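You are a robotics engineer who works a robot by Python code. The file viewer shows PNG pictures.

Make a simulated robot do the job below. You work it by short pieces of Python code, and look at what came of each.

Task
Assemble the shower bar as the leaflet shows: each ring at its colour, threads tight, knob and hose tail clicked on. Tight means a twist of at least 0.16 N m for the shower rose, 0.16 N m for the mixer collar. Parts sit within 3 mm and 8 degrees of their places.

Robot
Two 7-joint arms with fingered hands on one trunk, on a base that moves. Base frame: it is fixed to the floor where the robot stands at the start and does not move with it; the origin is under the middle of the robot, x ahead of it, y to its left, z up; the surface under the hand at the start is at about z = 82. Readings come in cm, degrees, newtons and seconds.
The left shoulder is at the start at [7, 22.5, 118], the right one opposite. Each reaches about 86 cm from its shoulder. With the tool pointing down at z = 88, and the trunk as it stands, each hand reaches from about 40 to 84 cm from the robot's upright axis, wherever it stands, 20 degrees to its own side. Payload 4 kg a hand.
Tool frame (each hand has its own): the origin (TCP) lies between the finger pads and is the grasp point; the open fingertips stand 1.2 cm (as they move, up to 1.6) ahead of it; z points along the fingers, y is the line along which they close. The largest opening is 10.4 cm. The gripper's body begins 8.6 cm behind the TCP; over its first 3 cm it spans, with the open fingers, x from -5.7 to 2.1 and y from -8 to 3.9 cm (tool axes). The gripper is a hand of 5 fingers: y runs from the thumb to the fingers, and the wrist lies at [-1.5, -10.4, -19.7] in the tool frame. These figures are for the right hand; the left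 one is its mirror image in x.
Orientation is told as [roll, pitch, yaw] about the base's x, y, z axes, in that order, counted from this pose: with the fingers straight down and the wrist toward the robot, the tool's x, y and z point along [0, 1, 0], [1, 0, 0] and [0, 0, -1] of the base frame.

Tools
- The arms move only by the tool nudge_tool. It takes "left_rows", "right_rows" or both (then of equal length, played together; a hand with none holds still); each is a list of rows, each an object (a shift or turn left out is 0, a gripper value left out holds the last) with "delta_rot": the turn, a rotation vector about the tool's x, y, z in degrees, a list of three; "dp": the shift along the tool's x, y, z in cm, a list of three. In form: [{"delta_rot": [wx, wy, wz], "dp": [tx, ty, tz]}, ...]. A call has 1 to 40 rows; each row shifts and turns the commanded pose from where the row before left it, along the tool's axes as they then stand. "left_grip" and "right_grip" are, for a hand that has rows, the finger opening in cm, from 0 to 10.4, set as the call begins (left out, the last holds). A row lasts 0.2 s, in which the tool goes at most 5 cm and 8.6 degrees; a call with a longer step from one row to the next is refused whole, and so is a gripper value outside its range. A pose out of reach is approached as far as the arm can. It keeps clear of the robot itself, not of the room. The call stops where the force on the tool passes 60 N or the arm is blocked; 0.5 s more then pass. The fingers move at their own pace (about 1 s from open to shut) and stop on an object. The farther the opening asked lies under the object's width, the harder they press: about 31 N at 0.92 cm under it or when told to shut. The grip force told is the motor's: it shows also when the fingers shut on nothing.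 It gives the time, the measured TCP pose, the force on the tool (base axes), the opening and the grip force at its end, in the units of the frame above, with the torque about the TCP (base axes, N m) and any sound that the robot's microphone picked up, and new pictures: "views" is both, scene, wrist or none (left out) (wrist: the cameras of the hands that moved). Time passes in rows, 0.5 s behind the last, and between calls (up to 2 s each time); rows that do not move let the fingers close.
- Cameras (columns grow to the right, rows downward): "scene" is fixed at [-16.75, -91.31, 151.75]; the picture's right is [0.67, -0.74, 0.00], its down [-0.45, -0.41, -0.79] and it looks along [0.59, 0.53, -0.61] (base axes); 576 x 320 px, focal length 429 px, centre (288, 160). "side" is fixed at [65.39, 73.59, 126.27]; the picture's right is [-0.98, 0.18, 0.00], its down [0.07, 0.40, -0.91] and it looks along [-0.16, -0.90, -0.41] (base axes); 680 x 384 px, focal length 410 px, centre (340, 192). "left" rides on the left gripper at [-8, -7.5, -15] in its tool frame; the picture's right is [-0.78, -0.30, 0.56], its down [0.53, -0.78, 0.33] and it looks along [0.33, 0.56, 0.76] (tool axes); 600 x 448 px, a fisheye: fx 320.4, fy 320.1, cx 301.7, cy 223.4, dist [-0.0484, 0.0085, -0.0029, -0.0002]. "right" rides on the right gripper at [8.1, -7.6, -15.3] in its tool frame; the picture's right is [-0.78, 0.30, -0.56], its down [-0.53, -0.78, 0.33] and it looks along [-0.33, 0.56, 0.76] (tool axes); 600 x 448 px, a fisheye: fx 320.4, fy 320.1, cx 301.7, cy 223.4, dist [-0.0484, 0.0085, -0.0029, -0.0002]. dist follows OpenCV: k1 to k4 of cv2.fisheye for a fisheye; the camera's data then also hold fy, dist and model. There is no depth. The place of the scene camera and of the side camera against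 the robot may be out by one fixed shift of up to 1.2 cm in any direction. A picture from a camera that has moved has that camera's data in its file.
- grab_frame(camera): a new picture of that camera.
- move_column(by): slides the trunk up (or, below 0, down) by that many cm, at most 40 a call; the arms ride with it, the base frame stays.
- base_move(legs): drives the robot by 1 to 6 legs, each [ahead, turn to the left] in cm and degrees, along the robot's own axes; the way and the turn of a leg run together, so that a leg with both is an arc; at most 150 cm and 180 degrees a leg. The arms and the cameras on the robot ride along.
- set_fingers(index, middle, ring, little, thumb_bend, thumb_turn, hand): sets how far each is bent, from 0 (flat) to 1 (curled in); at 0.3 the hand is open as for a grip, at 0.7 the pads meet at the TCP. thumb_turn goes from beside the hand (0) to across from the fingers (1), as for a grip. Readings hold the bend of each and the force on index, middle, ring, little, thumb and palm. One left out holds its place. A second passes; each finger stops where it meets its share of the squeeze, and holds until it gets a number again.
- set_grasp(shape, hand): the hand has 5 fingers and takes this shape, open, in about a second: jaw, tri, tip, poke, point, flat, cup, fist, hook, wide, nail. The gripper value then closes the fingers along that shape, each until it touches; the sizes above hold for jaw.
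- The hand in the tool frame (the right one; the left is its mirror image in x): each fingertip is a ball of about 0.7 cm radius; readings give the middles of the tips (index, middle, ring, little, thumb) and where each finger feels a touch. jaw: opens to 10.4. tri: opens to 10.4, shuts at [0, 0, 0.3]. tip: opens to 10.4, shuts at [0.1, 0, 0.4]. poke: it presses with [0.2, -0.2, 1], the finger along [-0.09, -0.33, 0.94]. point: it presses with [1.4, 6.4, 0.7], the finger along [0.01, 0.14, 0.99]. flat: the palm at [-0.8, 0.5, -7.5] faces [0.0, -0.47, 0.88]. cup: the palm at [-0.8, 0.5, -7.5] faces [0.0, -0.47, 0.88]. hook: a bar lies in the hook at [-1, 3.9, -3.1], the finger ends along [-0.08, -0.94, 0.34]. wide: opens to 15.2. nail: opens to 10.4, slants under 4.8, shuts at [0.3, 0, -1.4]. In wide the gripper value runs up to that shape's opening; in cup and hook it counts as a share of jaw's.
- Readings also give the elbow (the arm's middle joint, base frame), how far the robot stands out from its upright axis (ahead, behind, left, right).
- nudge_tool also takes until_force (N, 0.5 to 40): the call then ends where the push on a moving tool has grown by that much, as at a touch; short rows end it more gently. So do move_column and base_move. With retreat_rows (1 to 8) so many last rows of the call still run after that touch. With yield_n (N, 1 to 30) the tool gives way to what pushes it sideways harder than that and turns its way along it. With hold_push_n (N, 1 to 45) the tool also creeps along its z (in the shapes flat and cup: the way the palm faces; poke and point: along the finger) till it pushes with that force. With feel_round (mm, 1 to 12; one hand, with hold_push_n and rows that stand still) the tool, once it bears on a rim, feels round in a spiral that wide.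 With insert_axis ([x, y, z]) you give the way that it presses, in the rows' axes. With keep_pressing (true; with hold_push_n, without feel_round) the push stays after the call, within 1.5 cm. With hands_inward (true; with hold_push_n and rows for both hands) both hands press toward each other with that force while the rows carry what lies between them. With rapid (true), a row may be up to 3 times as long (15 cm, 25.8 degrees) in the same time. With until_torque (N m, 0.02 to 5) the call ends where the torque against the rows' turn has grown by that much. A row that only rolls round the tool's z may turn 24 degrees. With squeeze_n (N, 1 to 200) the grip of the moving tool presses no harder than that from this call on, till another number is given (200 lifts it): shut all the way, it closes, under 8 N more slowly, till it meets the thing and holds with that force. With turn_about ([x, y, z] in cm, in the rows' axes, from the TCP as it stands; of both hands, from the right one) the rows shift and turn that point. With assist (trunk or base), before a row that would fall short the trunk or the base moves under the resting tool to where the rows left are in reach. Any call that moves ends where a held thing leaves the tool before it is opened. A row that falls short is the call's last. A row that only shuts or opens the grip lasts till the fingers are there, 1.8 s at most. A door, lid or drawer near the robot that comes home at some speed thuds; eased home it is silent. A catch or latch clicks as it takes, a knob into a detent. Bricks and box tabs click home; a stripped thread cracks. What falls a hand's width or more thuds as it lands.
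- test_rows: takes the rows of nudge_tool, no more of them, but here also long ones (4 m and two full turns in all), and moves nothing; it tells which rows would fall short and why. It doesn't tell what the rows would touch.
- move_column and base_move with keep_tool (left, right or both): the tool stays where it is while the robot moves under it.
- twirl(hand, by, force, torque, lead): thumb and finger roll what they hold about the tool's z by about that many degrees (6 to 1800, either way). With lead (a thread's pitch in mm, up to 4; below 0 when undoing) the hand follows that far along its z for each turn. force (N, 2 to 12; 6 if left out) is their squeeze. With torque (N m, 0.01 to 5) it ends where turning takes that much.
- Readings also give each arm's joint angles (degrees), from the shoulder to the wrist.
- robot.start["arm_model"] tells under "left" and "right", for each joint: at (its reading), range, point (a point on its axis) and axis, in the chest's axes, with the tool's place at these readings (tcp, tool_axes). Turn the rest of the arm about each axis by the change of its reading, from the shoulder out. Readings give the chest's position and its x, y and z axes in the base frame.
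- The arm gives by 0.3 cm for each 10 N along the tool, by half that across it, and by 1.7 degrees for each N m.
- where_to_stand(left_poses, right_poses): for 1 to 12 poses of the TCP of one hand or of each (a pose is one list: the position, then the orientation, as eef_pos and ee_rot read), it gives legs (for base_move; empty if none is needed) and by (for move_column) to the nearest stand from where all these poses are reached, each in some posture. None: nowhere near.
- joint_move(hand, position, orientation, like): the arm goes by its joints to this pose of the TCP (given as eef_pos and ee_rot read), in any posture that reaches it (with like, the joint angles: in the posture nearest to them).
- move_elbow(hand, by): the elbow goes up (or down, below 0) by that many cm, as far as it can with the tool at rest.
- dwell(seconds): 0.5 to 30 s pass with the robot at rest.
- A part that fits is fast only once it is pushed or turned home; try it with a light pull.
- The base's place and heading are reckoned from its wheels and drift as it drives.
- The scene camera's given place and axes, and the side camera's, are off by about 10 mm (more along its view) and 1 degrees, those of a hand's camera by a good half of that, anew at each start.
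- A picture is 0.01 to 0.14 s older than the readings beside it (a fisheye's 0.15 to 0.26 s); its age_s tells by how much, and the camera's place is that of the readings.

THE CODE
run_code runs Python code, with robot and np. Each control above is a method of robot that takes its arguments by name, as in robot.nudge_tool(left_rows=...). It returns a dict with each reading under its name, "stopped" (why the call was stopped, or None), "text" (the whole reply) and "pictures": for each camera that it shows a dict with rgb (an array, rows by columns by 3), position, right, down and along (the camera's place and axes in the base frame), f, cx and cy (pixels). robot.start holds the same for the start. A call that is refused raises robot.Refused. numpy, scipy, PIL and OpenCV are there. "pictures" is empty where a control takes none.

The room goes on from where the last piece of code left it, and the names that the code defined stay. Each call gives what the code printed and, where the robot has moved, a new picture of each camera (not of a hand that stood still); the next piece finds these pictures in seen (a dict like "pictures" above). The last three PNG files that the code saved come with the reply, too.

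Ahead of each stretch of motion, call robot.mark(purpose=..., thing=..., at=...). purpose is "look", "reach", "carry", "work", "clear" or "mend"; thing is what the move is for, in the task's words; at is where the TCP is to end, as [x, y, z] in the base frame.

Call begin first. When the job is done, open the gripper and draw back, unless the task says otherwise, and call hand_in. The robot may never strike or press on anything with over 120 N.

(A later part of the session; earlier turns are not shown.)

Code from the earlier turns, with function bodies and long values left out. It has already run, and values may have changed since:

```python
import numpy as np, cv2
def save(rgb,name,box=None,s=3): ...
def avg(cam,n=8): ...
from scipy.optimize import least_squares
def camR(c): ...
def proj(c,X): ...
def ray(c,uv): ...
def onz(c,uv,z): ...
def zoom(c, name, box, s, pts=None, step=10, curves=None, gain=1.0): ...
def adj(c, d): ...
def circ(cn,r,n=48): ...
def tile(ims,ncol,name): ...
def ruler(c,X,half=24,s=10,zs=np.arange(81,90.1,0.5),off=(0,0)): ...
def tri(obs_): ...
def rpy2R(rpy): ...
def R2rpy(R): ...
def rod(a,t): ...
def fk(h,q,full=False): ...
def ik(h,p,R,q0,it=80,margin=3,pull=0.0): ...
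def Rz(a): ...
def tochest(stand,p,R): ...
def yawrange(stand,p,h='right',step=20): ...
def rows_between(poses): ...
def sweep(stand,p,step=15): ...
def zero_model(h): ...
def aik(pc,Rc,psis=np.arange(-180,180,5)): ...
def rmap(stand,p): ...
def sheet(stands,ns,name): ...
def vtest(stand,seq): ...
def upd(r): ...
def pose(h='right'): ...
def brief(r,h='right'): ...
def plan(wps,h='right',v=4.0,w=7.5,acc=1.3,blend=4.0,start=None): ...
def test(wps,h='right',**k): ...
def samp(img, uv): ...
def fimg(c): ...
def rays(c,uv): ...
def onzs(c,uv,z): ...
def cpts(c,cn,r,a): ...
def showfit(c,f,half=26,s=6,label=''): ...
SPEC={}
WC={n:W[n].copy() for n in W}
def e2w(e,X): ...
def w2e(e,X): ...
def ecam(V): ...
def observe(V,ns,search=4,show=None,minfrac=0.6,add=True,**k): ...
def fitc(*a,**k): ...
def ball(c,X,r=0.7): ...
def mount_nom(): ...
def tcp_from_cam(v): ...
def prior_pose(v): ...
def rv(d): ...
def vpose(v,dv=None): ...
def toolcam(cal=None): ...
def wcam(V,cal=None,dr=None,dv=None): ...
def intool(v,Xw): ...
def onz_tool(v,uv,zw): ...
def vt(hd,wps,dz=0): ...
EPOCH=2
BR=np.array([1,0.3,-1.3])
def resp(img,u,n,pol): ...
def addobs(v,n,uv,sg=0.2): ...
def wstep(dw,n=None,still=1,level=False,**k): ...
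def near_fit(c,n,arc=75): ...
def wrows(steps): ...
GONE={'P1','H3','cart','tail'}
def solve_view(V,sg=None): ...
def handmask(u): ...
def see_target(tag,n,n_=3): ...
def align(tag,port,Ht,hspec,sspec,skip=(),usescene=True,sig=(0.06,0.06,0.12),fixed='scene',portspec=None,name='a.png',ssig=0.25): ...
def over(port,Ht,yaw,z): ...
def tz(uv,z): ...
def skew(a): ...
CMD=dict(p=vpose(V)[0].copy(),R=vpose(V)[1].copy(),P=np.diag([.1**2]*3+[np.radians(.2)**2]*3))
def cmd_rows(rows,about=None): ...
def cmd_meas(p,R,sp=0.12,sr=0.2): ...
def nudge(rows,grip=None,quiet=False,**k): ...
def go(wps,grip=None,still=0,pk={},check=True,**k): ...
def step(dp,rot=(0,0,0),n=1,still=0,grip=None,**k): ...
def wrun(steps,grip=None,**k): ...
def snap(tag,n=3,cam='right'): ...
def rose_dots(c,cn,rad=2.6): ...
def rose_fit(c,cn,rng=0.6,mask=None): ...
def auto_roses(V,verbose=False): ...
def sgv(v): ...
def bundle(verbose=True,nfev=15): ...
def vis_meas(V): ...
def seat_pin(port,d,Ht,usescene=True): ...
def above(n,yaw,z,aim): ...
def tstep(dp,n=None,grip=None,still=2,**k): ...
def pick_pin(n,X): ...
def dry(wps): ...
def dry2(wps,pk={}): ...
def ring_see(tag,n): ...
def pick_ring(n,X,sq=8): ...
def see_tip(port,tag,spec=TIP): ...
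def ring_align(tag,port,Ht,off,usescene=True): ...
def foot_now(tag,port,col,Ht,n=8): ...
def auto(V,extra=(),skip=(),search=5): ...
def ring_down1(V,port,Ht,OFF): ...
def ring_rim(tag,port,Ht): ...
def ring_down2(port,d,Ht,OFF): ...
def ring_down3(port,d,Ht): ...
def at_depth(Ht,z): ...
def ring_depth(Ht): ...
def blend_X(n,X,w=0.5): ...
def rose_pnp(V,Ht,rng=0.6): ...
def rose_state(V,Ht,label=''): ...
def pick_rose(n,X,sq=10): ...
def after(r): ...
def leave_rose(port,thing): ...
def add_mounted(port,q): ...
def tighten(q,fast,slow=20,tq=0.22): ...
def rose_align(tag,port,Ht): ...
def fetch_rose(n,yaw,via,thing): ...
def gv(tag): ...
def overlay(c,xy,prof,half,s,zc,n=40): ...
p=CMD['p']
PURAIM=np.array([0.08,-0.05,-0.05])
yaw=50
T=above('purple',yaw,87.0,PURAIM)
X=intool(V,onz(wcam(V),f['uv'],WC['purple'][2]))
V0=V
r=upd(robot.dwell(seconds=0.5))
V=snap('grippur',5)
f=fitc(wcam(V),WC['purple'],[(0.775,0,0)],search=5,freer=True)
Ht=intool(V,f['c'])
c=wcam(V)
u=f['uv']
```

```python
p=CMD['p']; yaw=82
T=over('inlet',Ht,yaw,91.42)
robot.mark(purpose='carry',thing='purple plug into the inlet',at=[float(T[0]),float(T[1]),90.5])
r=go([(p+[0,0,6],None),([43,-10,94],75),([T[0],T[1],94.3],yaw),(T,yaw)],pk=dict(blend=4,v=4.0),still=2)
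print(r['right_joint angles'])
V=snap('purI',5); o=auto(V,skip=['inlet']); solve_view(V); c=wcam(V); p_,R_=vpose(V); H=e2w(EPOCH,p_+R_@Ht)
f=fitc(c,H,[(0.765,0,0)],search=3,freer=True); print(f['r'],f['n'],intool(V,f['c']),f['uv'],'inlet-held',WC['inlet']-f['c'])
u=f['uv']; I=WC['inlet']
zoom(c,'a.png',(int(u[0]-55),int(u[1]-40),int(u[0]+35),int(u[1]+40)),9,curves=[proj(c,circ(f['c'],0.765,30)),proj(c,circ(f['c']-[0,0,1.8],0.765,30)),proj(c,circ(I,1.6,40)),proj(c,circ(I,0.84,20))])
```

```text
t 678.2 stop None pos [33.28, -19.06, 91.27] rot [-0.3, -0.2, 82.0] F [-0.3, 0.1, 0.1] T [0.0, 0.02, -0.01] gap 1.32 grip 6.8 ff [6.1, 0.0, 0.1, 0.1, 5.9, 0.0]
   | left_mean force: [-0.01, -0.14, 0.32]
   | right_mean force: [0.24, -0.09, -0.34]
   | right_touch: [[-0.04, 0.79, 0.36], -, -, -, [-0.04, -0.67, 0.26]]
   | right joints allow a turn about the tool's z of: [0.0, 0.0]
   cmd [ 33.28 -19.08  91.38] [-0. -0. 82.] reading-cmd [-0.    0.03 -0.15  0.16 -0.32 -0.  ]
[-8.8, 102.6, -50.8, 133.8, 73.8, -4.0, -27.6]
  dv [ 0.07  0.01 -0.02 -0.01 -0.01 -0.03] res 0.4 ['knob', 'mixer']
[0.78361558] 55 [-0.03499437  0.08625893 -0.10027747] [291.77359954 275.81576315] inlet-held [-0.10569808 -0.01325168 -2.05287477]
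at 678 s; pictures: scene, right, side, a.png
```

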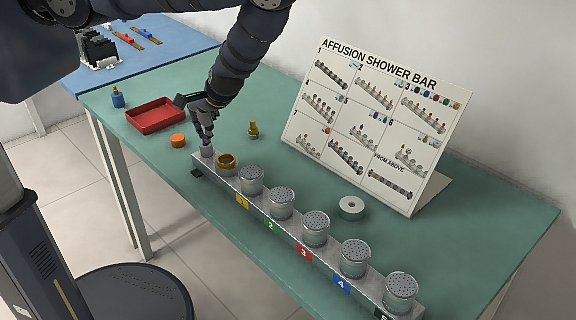

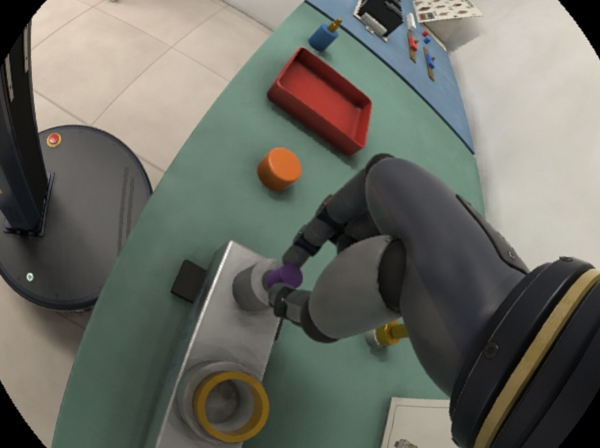

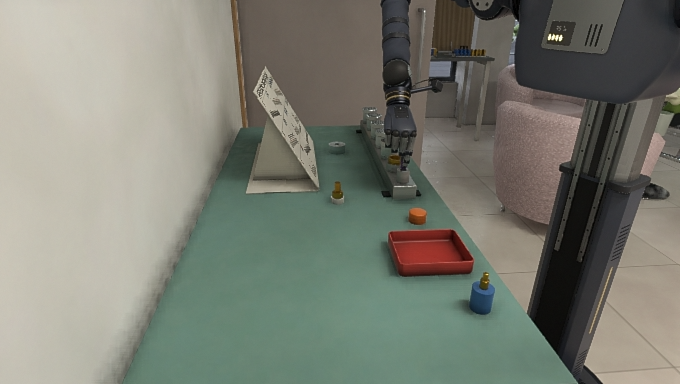

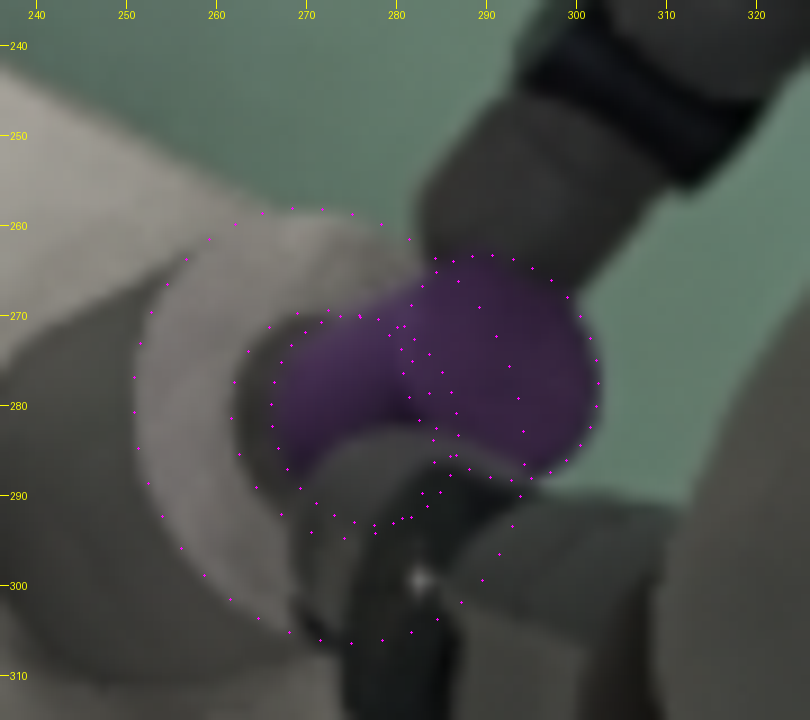

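```python
def pur_align(tag,Ht):
    V=snap(tag,5); o=auto(V,skip=['inlet']); c=wcam(V); I=WC['inlet']
    fi=fitc(c,I,[(1.59,0,1,(-75,45))],search=2,freer=False)
    if fi is not None: print('  inlet rim',(fi['c']-I).round(3),fi['n'],fi['tot'])
    solve_view(V); vis_meas(V); c=wcam(V); p_,R_=vpose(V); H=e2w(EPOCH,p_+R_@Ht)
    f=fitc(c,H,[(0.775,0,0)],search=2,freer=False); Hm=intool(V,f['c']); print('  held',f['n'],Hm.round(3),f['uv'].round(2),'inlet-held',(I-f['c']).round(3),(I-H).round(3))
    u=f['uv']
    zoom(c,'a.png',(int(u[0]-55),int(u[1]-40),int(u[0]+35),int(u[1]+40)),9,curves=[proj(c,circ(f['c'],0.775,30)),proj(c,circ(f['c']-[0,0,1.8],0.775,30)),proj(c,circ(I,1.6,40)),proj(c,circ(I,0.84,20))])
    return I-0.5*(f['c']+H),V
Ht=np.array([-0.015,0.07,-0.10]); vis_meas(V)
rows=[dict(dp=[float(v) for v in CMD['R'].T@np.array(s_)]) for s_ in ([-0.085,0,-0.03],[0,0,-1.2])]
print(robot.test_rows(right_rows=rows)['text'][:200])
r=wrun([[-0.085,0,-0.04],[0,0,0],[0,0,0]])
d,V=pur_align('purI2',Ht)
```

```text
every row is in reach
right fingertips at the last pose, as now bent (base frame): [[33.3, -17.8, 89.8], [34.0, -19.4, 96.1], [35.6, -19.8, 96.8], [36.8, -20.2, 97.3], [33.1, -20.3, 90.0]]
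t 678.9 stop None pos [33.27, -19.04, 91.28] rot [-0.3, -0.1, 82.0] F [-0.6, -0.4, 0.3] T [-0.01, -0.01, 0.01] gap 1.32 grip 7.1 ff [5.9, 0.0, 0.0, 0.0, 5.9, 0.1]
   | left_mean force: [0.16, 0.02, -0.14]
   | right_mean force: [0.16, -0.25, -0.1]
   | right_touch: [[0.05, 0.84, 0.38], -, -, -, [-0.03, -0.67, 0.28]]
   | right joints allow a turn about the tool's z of: [0.0, 0.0]
   cmd [ 33.21 -19.08  91.31] [-0.1 -0.  82. ] reading-cmd [ 0.06  0.05 -0.04  0.04 -0.24 -0.01]
  inlet rim [-0.018  0.039  0.   ] 22 24
  dv [ 0.02 -0.06 -0.    0.   -0.01 -0.04] res 0.3 ['knob', 'mixer']
  held 56 [-0.047  0.082 -0.1  ] [291.91 275.97] inlet-held [-0.038  0.049 -2.045] [-0.005  0.057 -2.045]
at 679 s; pictures: scene, side, a.png
```

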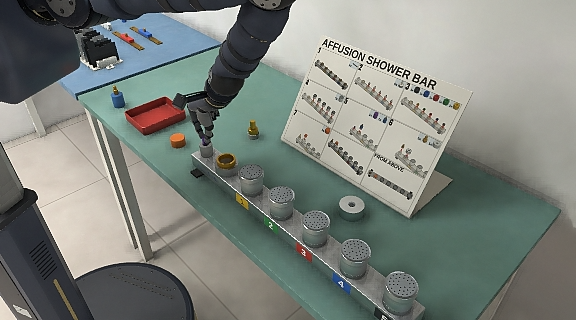

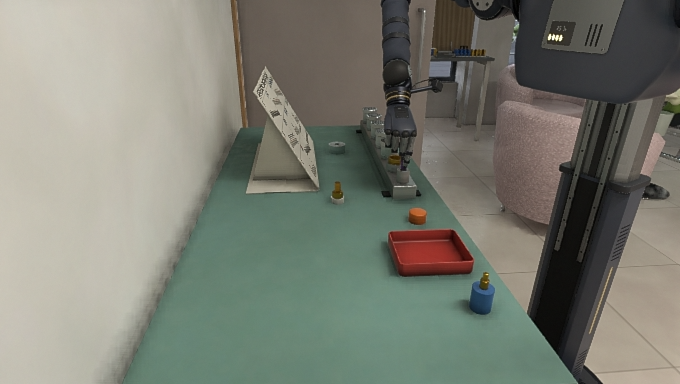

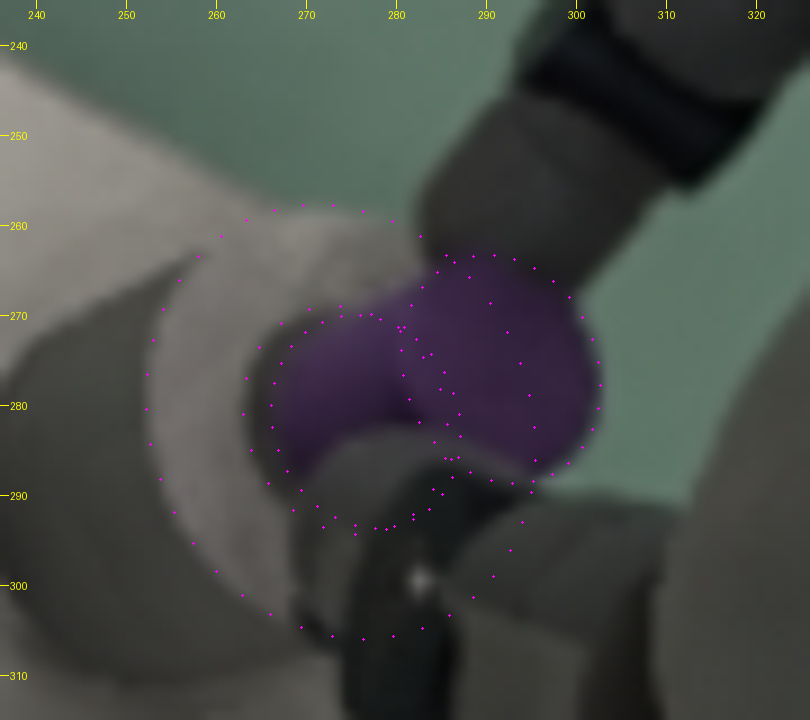

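```python
r=wrun([[-0.03,0.06,-0.07]]+[[0,0,-0.1]]*7+[[0,0,-0.05]],until_force=2.0)
r=upd(robot.dwell(seconds=0.5)); brief(r)
d,V=pur_align('purI3',Ht)
```

```text
t 681.0 stop None pos [33.2, -19.05, 90.39] rot [-0.3, -0.2, 82.0] F [0.1, 1.4, -0.6] T [0.02, 0.0, -0.01] gap 1.3 grip 6.7 ff [5.8, 0.0, 0.1, 0.0, 5.5, 0.0]
   | right_touch: [[-0.02, 0.78, 0.36], -, -, -, [-0.01, -0.72, 0.29]]
   | right joints allow a turn about the tool's z of: [0.0, 0.0]
   cmd [ 33.19 -19.04  90.47] [-0.1 -0.  82. ] reading-cmd [ 0.01 -0.02 -0.1   0.13 -0.22 -0.01]
t 681.5 stop None pos [33.21, -19.05, 90.39] rot [-0.3, -0.2, 82.0] F [-0.2, 1.2, 0.6] T [0.01, 0.0, 0.0] gap 1.24 grip 7.3 ff [5.7, 0.0, 0.1, 0.0, 5.5, 0.0]
   | left_mean force: [0.04, 0.1, 0.15]
   | right_mean force: [0.65, 0.37, 0.22]
   | right_touch: [[0.1, 0.86, 0.45], -, -, -, [-0.08, -0.68, 0.3]]
  inlet rim [ 0.021 -0.012  0.   ] 19 24
  dv [-0.03 -0.01  0.    0.02 -0.01 -0.03] res 0.3 ['knob', 'mixer']
  held 52 [-0.058  0.047 -0.1  ] [291.89 276.56] inlet-held [ 0.039 -0.011 -1.246] [ 0.079 -0.039 -1.246]
at 682 s; pictures: scene, right, side, a.png
```

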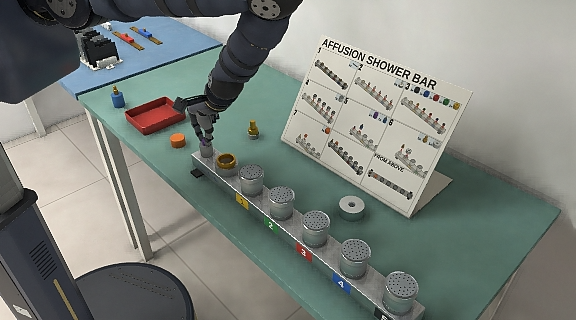

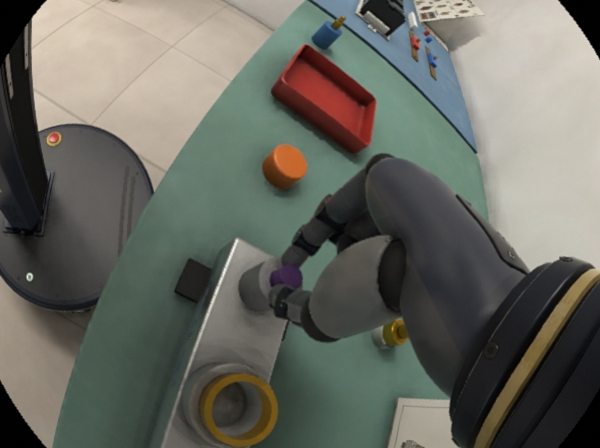

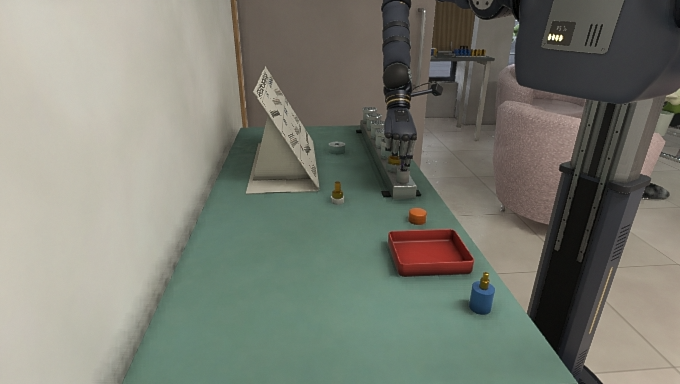

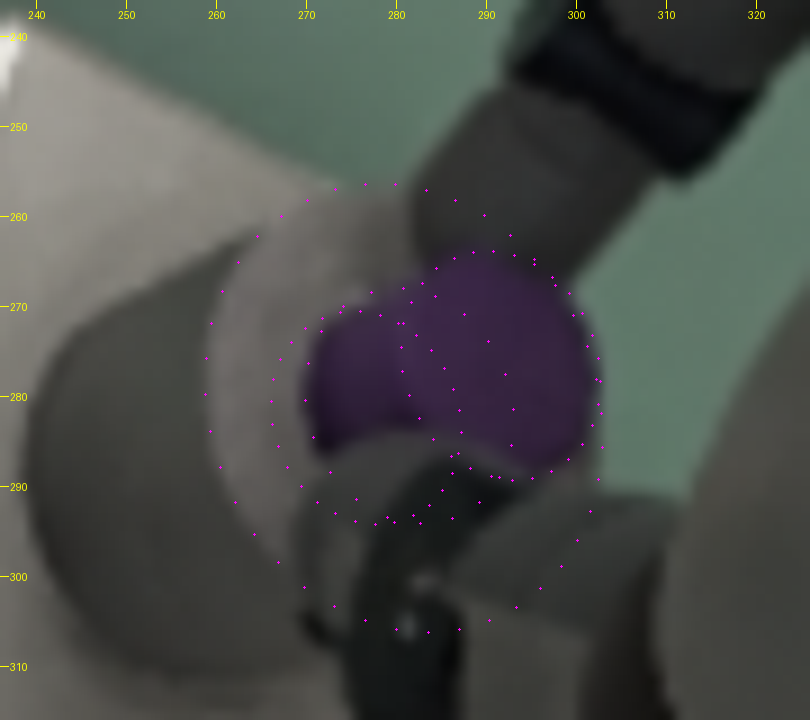

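```python
p=CMD['p']; robot.mark(purpose='clear',thing='purple plug in the inlet',at=[float(p[0]),float(p[1]),float(p[2])])
r=step([0,0,0],grip=2.9,still=1)
V=snap('purrel',5); o=auto(V,skip=['inlet']); solve_view(V); c=wcam(V); I=WC['inlet']; u=proj(c,I)[0]
zoom(c,'a.png',(int(u[0]-45),int(u[1]-40),int(u[0]+45),int(u[1]+40)),9,curves=[proj(c,circ(I,1.6,30)),proj(c,circ(I,0.84,16))],gain=1.8)
```

```text
t 683.1 stop None pos [33.2, -19.07, 90.4] rot [-0.3, -0.1, 82.0] F [-0.9, -0.3, -0.7] T [-0.03, -0.05, 0.02] gap 2.84 grip 0.1 ff [0.0, 0.1, 0.0, 0.0, 0.0, 0.0]
   | left_mean force: [0.11, 0.24, -0.03]
   | right_mean force: [0.06, -0.01, 0.03]
   | right joints allow a turn about the tool's z of: [0.0, 0.0]
  dv [-0.02 -0.01 -0.01  0.02 -0.01 -0.06] res 0.4 ['knob', 'mixer']
at 683 s; pictures: scene, right, side, a.png
```

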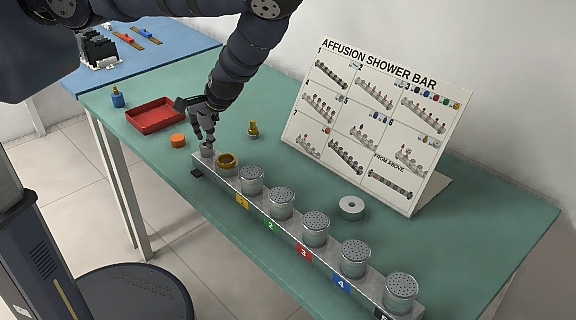

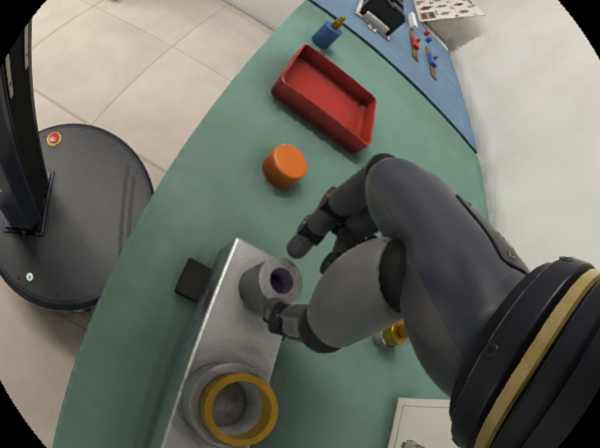

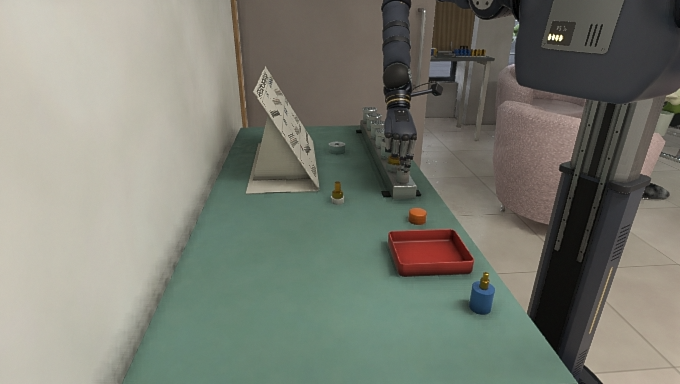

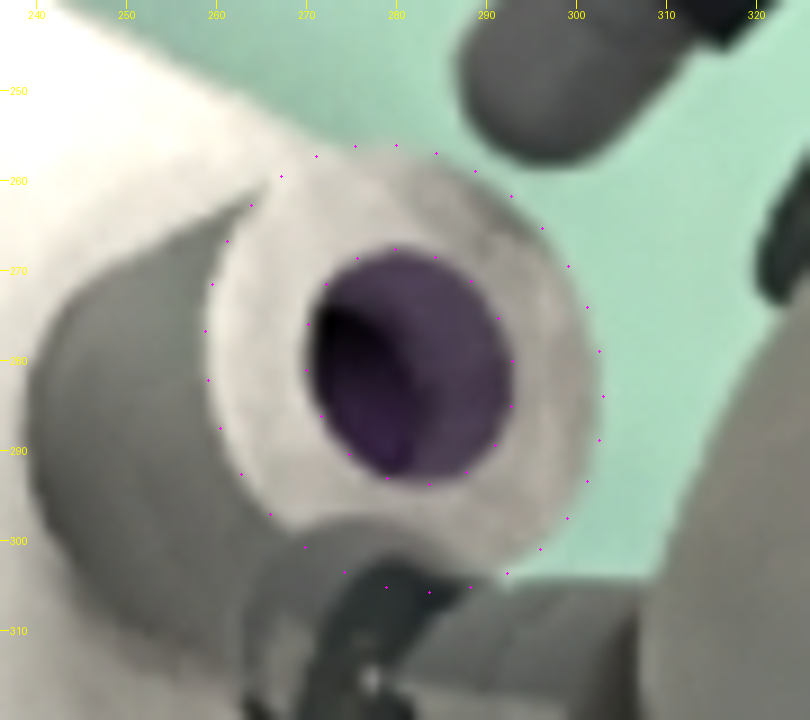

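```python
f=fitc(c,I,SPEC['inlet'],search=2,freer=True); print(f['c']-I,f['r'],f['n']); addobs(V,'inlet',f['uv'],0.2)
ims=[zoom(c,None,(int(u[0]-45),int(u[1]-35),int(u[0]+30),int(u[1]+35)),7,step=0,curves=[proj(c,circ(I-[0,0,dz],0.78,20)),proj(c,circ(I-[0,0,1.8+dz],1.6,40))],gain=2.2) for dz in (1.1,1.4,1.7)]
tile(ims,3,'a.png')
p=CMD['p']; C=w2e(EPOCH,WC['cart']); M=w2e(EPOCH,WC['mixer'])
for y1 in (70,82,95):
  for y2 in (60,70,82):
    print(y1,y2,dry([(np.r_[p[:2],94],82),([C[0],C[1],94],y1),([C[0],C[1],87.3],y1),([C[0],C[1],96],y1),([40,-12,97],y2),([M[0],M[1],97],y2),([M[0],M[1],90.5],y2),([M[0],M[1],96],y2)]))
```

```text
[-0.00531369 -0.00771297  0.        ] [0.83153065 1.58604288] 123
70 60 ok
70 70 ok
70 82 ok
82 60 ok
82 70 ok
82 82 ok
95 60 ok
95 70 ok
95 82 ok
at 683 s; pictures: scene, side, a.png
```

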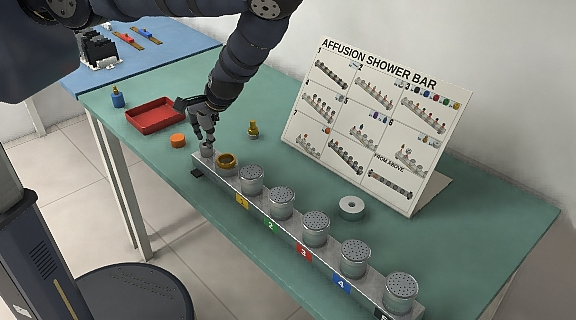

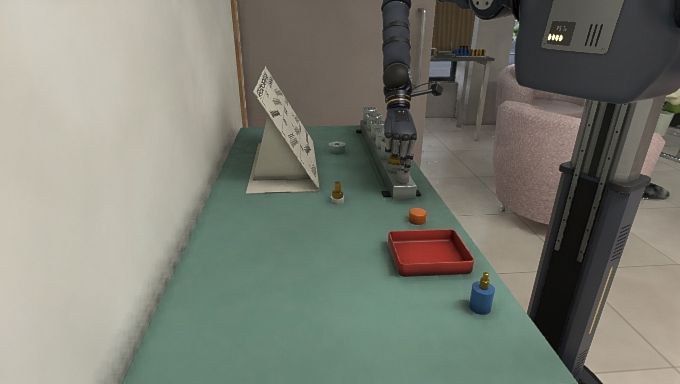

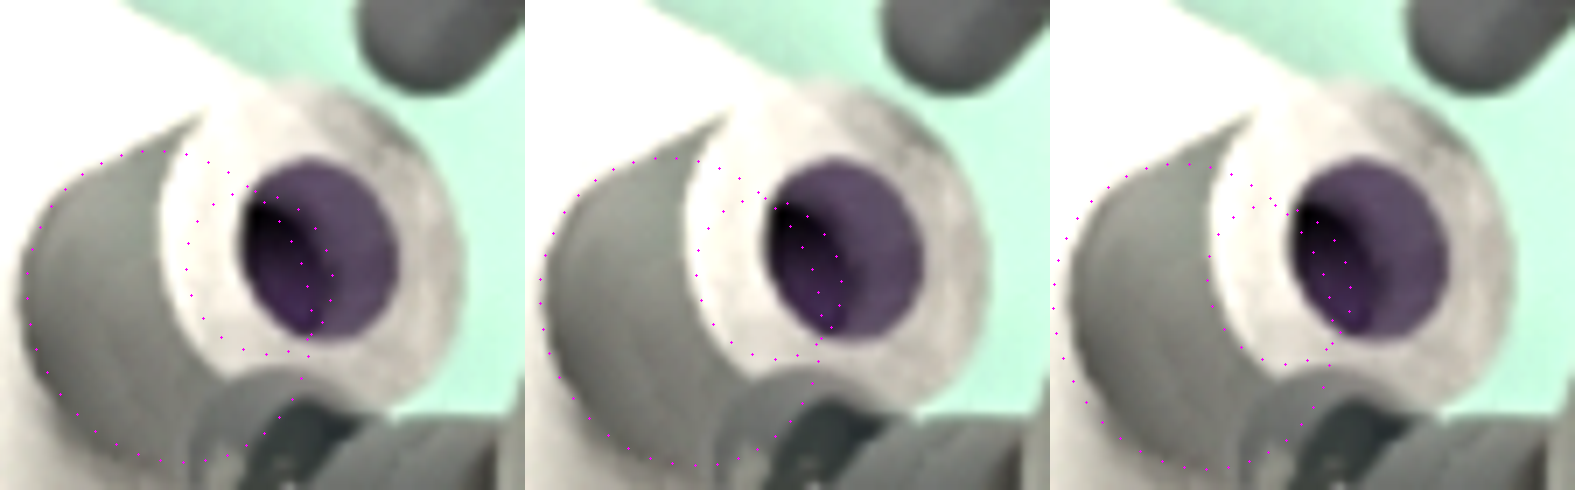

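```python
CARAIM=np.array([0.03,0.0,1.2]); yaw=76; p=CMD['p']
T=above('cart',yaw,90.7,CARAIM)
robot.mark(purpose='reach',thing='blue cartridge',at=[float(T[0]),float(T[1]),87.5])
r=go([(np.r_[p[:2],94],None),([T[0],T[1],94.5],yaw),(T,yaw)],pk=dict(blend=4,v=4.5,w=8),still=2); print(r['right_joint angles'])
V=snap('hovcart',5); V['dv']=np.zeros(6); c=wcam(V)
BL=np.array([-0.6,-0.6,1.2])
f=fitc(c,WC['cart'],[(1.72,0,0)],search=6,freer=True); print(f['r'],f['n'],f['c']-WC['cart']); X=intool(V,f['c']); print(X)
prof=[(1.72,-4.18),(1.72,0),(0.7,0),(0.7,1.45),(0.45,2.65)]
u=f['uv']; zoom(c,'a.png',(int(u[0]-55),int(u[1]-45),int(u[0]+55),int(u[1]+45)),8,curves=[proj(c,circ(f['c']+[0,0,z],r_,30)) for r_,z in prof])
```

```text
t 686.7 stop None pos [34.27, 25.06, 90.88] rot [-0.3, 0.1, 76.1] F [0.7, 0.4, 0.5] T [0.01, -0.04, -0.01] gap 2.84 grip 0.0 ff [0.0, 0.1, 0.1, 0.0, 0.1, 0.0]
   | left_mean force: [0.04, 0.1, -0.52]
   | right_mean force: [-0.25, -0.07, -0.52]
   | right joints allow a turn about the tool's z of: [50.0, -140.0]
   cmd [34.19 25.1  90.72] [-0. -0. 76.] reading-cmd [ 0.08 -0.05  0.18 -0.17 -0.27  0.1 ]
[34.3, 10.2, -66.1, 104.0, 25.5, -71.7, 17.7]
[1.74282914] 54 [-0.04968882  0.01415646  0.        ]
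[0.10322877 0.09898103 4.49291106]
at 687 s; pictures: scene, right, side, a.png
```

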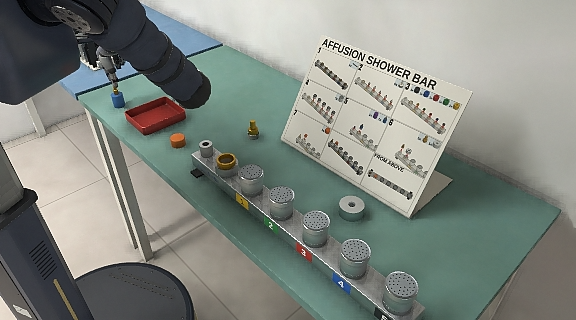

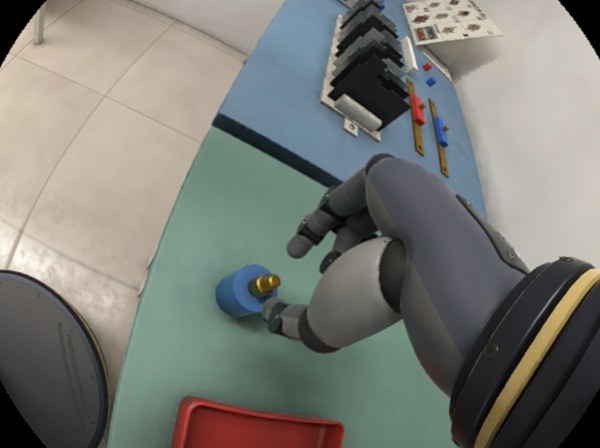

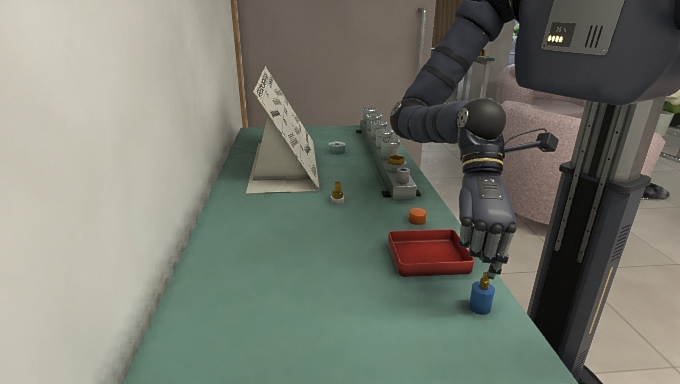

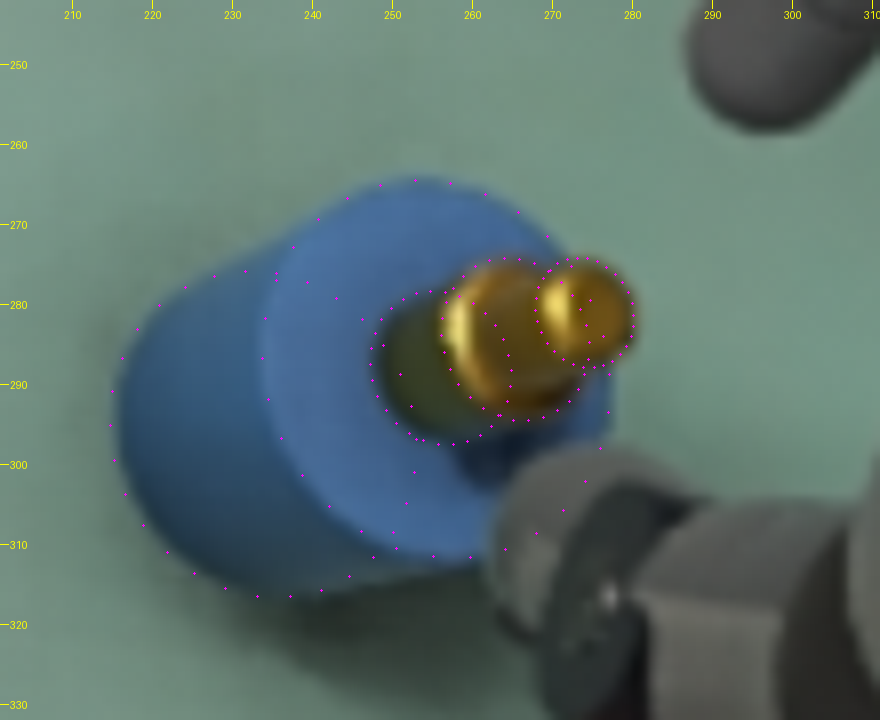

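```python
print(r['right_elbow'])
addobs(V,'cart',f['uv'],0.25); solve_view(V); X=intool(V,onz(wcam(V),f['uv'],WC['cart'][2])); vis_meas(V)
r=tstep(blend_X('cart',X,0.7)-CARAIM); print(r['right_elbow'])
V=snap('atcart',5); V['dv']=np.zeros(6); c=wcam(V)
f=fitc(c,WC['cart'],[(1.735,0,0)],search=6,freer=True); print(f['r'],f['n'],f['c']-WC['cart']); X=intool(V,f['c']); print(X,r['right_fingertips'])
u=f['uv']; zoom(c,'a.png',(int(u[0]-55),int(u[1]-45),int(u[0]+55),int(u[1]+45)),8,curves=[proj(c,circ(f['c']+[0,0,z],r_,30)) for r_,z in prof])
```

```text
[33.61, -15.89, 103.13]
  dv [ 0.04 -0.02  0.01 -0.   -0.   -0.  ] res 0.1 ['cart']
t 688.2 stop None pos [34.23, 25.16, 87.46] rot [-0.3, 0.0, 76.1] F [-0.1, -0.2, 0.5] T [-0.02, -0.02, 0.02] gap 2.84 grip 0.0 ff [0.1, 0.1, 0.1, 0.1, 0.1, 0.0]
   | left_mean force: [-0.08, 0.27, -0.07]
   | right_mean force: [0.17, 0.01, -0.28]
   | right joints allow a turn about the tool's z of: [50.0, -130.0]
   cmd [34.17 25.18 87.44] [-0. -0. 76.] reading-cmd [ 0.07 -0.02  0.01 -0.08 -0.28  0.1 ]
[32.54, -15.78, 102.51]
[1.74557194] 49 [0.02610238 0.01284569 0.        ]
[-0.00986734 -0.04017581  1.15782549] [[-0.05, 2.17, 0.38], [-0.9, -0.47, -4.86], [-2.46, -0.67, -5.56], [-3.57, -0.8, -6.18], [-0.02, -2.27, 0.32]]
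at 688 s; pictures: scene, right, side, a.png
```

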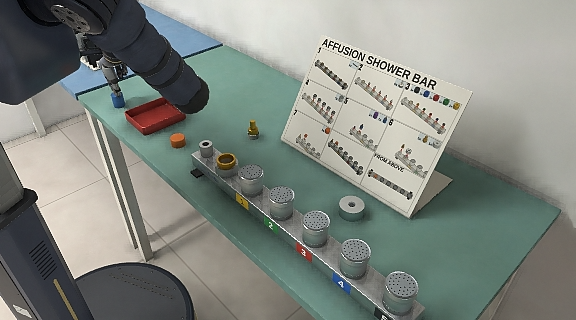

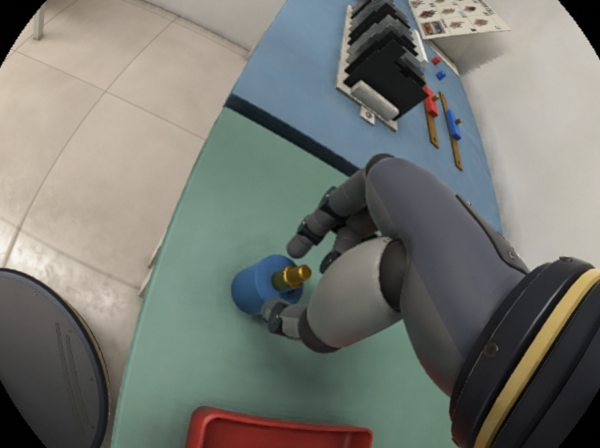

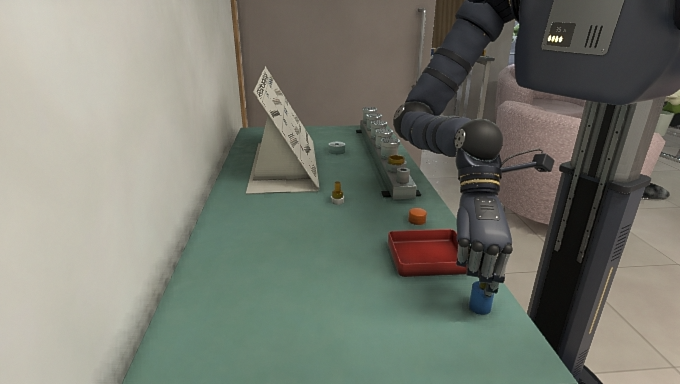

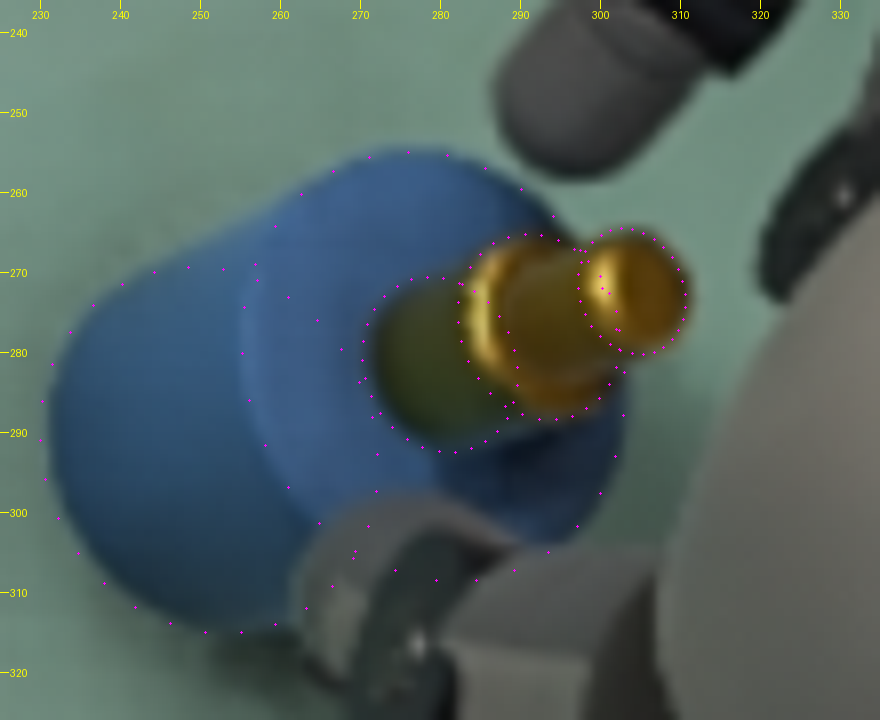

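```python
def fit_rev(V,c0,circs,sig=(0.2,0.2,0.06),sigt=3.0,t0=(0,0),win=2.0,thr=3.0,name='a.png',box=(222,235,332,325),gain=1.0):
    """solid of revolution in the tool frame. circs: (r, dz along axis (down +), pol, arcs from camera direction)"""
    c=dict(V); c.update(toolcam()); img=fimg(V); c0=np.array(c0,float)
    a0=np.arctan2(c['position'][1]-c0[1],c['position'][0]-c0[0])
    def pts(x,ci,a,dr=0):
        Rm=rv([-x[4],x[3],0]); loc=np.c_[(ci[0]+dr)*np.cos(a),(ci[0]+dr)*np.sin(a),np.full(len(a),ci[1])]
        return proj(c,x[:3]+loc@Rm.T)
    As=[a0+np.radians(np.concatenate([np.arange(p,q_,4.) for p,q_ in ci[3]])) for ci in circs]
    x=np.r_[c0,t0]; xp=x.copy()
    for it in range(4):
        w=win if it<2 else 1.2; ts=np.arange(-w,w+.01,0.1); E=[]
        for ci,a in zip(circs,As):
            u=pts(x,ci,a); tg=pts(x,ci,a+0.01)-u; n=np.c_[tg[:,1],-tg[:,0]]; n/=np.linalg.norm(n,axis=1)[:,None]; n*=np.sign(((pts(x,ci,a,0.01)-u)*n).sum(1))[:,None]
            rr=resp(img,u[:,None]+ts[None,:,None]*n[:,None],n[:,None],ci[2]); j=rr.argmax(1); ok=(j>0)&(j<len(ts)-1)&(rr.max(1)>thr)
            E.append((a[ok],(u+ts[j][:,None]*n)[ok],n[ok]))
        f=lambda x:np.concatenate([((pts(x,ci,a)-e)*n).sum(1)/0.5 for ci,(a,e,n) in zip(circs,E) if len(a)]+[(x[:3]-xp[:3])/np.array(sig),(x[3:]-xp[3:])/sigt])
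        s=least_squares(f,x,loss='cauchy',f_scale=1.0); x=s.x
    res=[(len(a),len(aa),float(np.round(np.median(((pts(x,ci,a)-e)*n).sum(1)),2)) if len(a) else None) for ci,(a,e,n),aa in zip(circs,E,As)]
    ax=rv([-x[4],x[3],0])@np.array([0,0,1.])
    if name: zoom(V,name,box,8,curves=[pts(x,ci,a[::2]) for ci,a in zip(circs,As)],gain=gain)
    print('  in tool',x[:3].round(3),'tilt',x[3:].round(1),res); return dict(c=x[:3],t=x[3:],ax=ax)
BL=np.array([-0.7,-0.5,1.2])
CART=[(1.73,4.18,BL,[(-75,75)]),(1.73,0,BL,[(-150,-85),(85,150)]),(0.7,0,-BL,[(-80,80)]),(0.46,-2.63,BR,[(100,260)])]
qa=fit_rev(V,X,CART,name='b.png')
addobs(V,'cart',f['uv'],0.25); solve_view(V); vis_meas(V); V0=V
r=step([0,0,0],grip=0,squeeze_n=10); print(r['right_fingertips'])
V=snap('gripcart',5); V['dv']=V0['dv'].copy()
qc=fit_rev(V,qa['c'],CART)
```

```text
in tool [-0.178  0.123  1.447] tilt [0.4 0.3] [(38, 38, -0.1), (31, 34, -0.1), (37, 40, 0.2), (40, 40, 0.21)]
  dv [-0.02 -0.01 -0.01 -0.    0.   -0.  ] res 0.1 ['cart']
t 689.7 stop None pos [34.21, 25.18, 87.45] rot [-0.3, 0.0, 76.1] F [0.1, 0.0, 0.0] T [0.0, 0.0, 0.0] gap 0.98 grip 9.7 ff [8.2, 0.0, 0.1, 0.0, 8.2, 0.0]
   | left_mean force: [-0.06, 0.03, -0.12]
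   | right_mean force: [0.09, -0.27, 0.24]
   | right_touch: [[-0.03, 0.5, 0.39], -, -, -, [-0.12, -0.78, 0.36]]
   | right joints allow a turn about the tool's z of: [50.0, -130.0]
[[0.11, 0.93, 0.35], [-0.84, -0.31, -5.31], [-2.51, -0.76, -6.06], [-3.61, -0.69, -6.66], [-0.05, -1.42, 0.32]]
  in tool [-0.192  0.009  1.386] tilt [0.1 0.3] [(38, 38, -0.1), (12, 34, -0.61), (23, 40, 0.3), (40, 40, 0.25)]
at 690 s; pictures: scene, right, side, b.png, a.png
```

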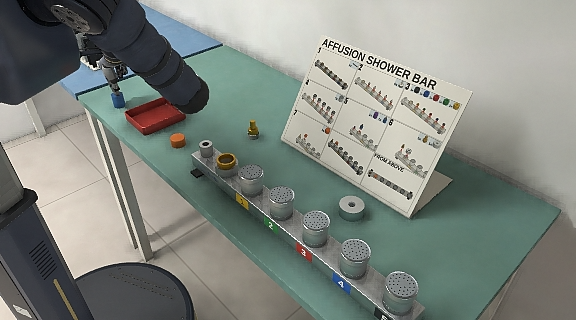

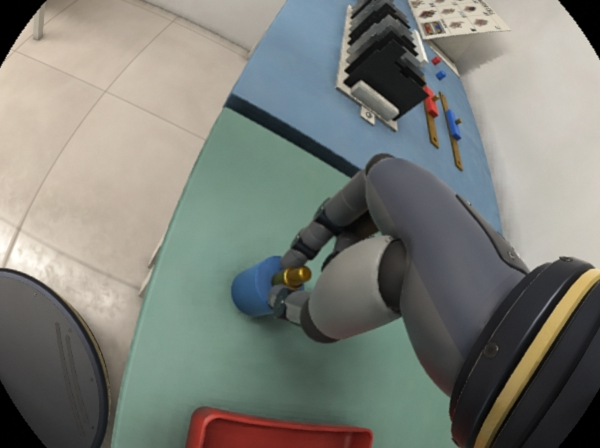

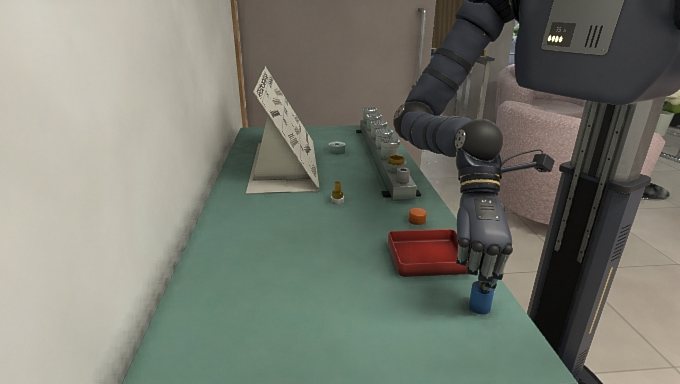

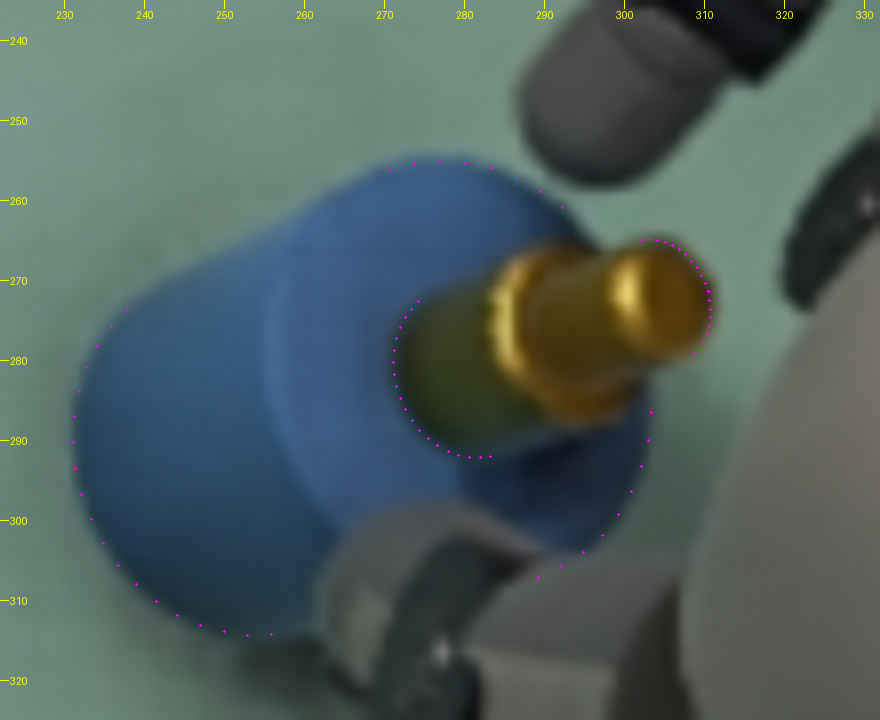

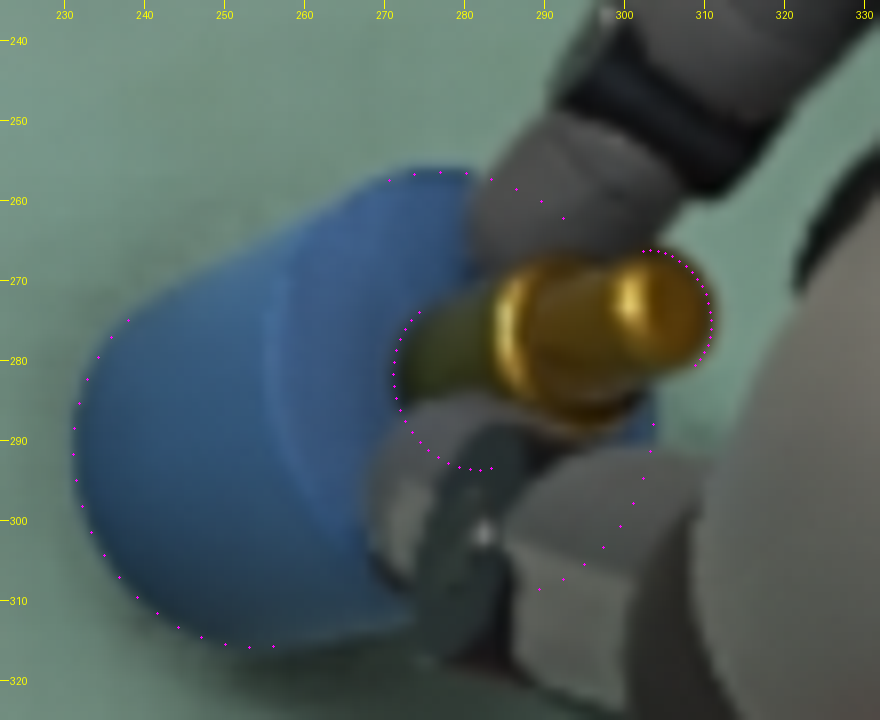

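```python
CART=[(1.70,4.17,BL,[(-75,75)]),(1.70,0,BL,[(-150,-85),(85,150)]),(0.68,0,-BL,[(-80,80)]),(0.47,-2.63,BR,[(100,260)])]
qa=fit_rev(V0,X,CART,sig=(0.2,0.2,0.004),name=None); print(X, np.degrees((vpose(V0)[1].T@[0,0,-1.])[:2]))
qc=fit_rev(V,[X[0],X[1]-0.08,X[2]],CART,sig=(0.2,0.2,0.004),name=None)
GONE.add('cart'); p=CMD['p']; yaw=68
T=over('mixer',qc['c'],yaw,89.54+5.33+0.45); print(T)
wps=[(p+[0,0,7],None),([38,-8,97],72),([T[0],T[1],97.8],yaw),(T,yaw)]
print(dry2(wps,dict(blend=4,v=3.8)))
t=robot.test_rows(right_rows=rows_between(plan(wps,'right',start=(CMD['p'],CMD['R']),blend=4,v=3.8)));print(t['text'])
```

```text
in tool [-0.034 -0.006  1.158] tilt [-0.3  0.4] [(38, 38, -0.1), (31, 34, -0.19), (38, 40, 0.29), (31, 40, 0.21)]
[-0.00986734 -0.04017581  1.15782549] [0.19600114 0.10146544]
  in tool [-0.086 -0.118  1.158] tilt [-0.1  0.8] [(38, 38, -0.09), (12, 34, -0.94), (23, 40, 0.17), (37, 40, 0.27)]
[ 32.46567583 -27.32527654  95.32      ]
(20, 'ok')
every row is in reach
right fingertips at the last pose, as now bent (base frame): [[32.7, -26.3, 95.0], [33.1, -28.0, 100.7], [34.5, -28.9, 101.5], [35.4, -29.2, 102.1], [31.9, -28.6, 95.1]]
at 690 s; pictures: scene, side
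```

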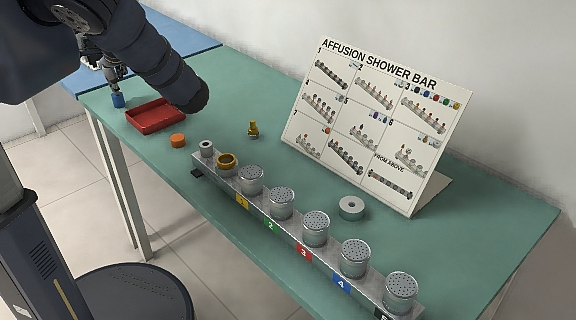

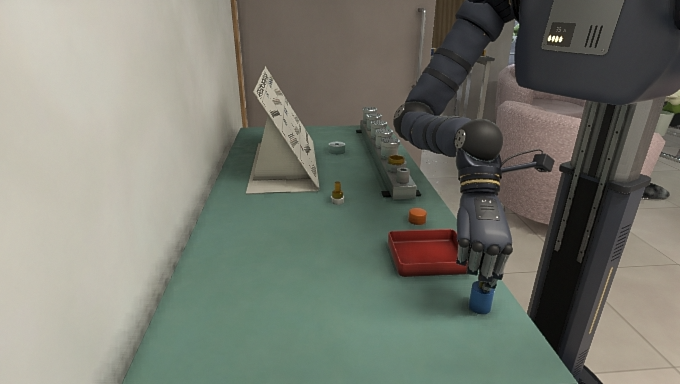

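```python
robot.mark(purpose='carry',thing='blue cartridge into the mixer',at=[float(T[0]),float(T[1]),91.5])
r=go(wps,pk=dict(blend=4,v=3.6),still=2); print(r['right_joint angles'],r['right_elbow'])
def cart_align(tag,qc):
    V=snap(tag,5); o=auto(V,skip=['mixer']); c=wcam(V); M=WC['mixer']
    fm=fitc(c,M,[(1.80,0,-BR,(-70,70)),(2.23,0,BR,(-85,85))],search=2,freer=False)
    if fm is not None:
        print('  mixer rim',(fm['c']-M).round(3),fm['n'],fm['tot'])
        if fm['n']>0.7*fm['tot']: addobs(V,'mixer',fm['uv'],0.3)
    solve_view(V); vis_meas(V); c=wcam(V); p_,R_=vpose(V)
    qn=fit_rev(V,qc['c'],CART,sig=(0.15,0.15,0.02),t0=qc['t'],name=None)
    foot=e2w(EPOCH,p_+R_@(qn['c']+qn['ax']*4.17)); top=e2w(EPOCH,p_+R_@qn['c']); d=M-foot
    print('  mixer-foot',d.round(3),'mixer-top',(M-top).round(3))
    zoom(c,'a.png',(205,235,325,335),8,curves=[proj(c,circ(foot,1.70,40)),proj(c,circ(top,1.70,24)),proj(c,circ(M,1.80,30)),proj(c,circ(M,2.23,30))])
    return d,qn,V
d,qc,V=cart_align('cartM',qc)
```

```text
t 694.5 stop None pos [32.41, -27.42, 95.32] rot [-0.1, 0.0, 68.0] F [0.5, -0.8, 0.0] T [-0.01, -0.04, 0.01] gap 1.05 grip 10.8 ff [7.9, 0.0, 0.0, 0.0, 7.5, 0.1]
   | left_mean force: [-0.02, -0.04, 0.33]
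   | right_mean force: [-0.18, -0.4, -0.9]
   | right_touch: [[-0.02, 0.67, 0.35], -, -, -, [-0.1, -0.87, 0.32]]
   | right joints allow a turn about the tool's z of: [10.0, -190.0]
   cmd [ 32.46 -27.33  95.32] [-0. -0. 68.] reading-cmd [-0.06 -0.09 -0.   -0.04 -0.09 -0.  ]
[11.9, 118.3, -79.9, 134.2, 39.0, 12.2, 12.2] [23.07, -47.42, 143.58]
  mixer rim [0.05  0.025 0.   ] 47 62
  dv [ 0.04  0.01 -0.16 -0.02 -0.01 -0.03] res 0.5 ['inlet', 'knob', 'M1', 'mixer']
  in tool [-0.117 -0.187  1.16 ] tilt [-0.  -2.7] [(23, 38, -0.05), (9, 34, -0.83), (19, 40, 0.44), (40, 40, 0.18)]
  mixer-foot [ 0.07   0.319 -0.331] mixer-top [-2.000e-03  1.340e-01 -4.497e+00]
at 695 s; pictures: scene, right, side, a.png
```

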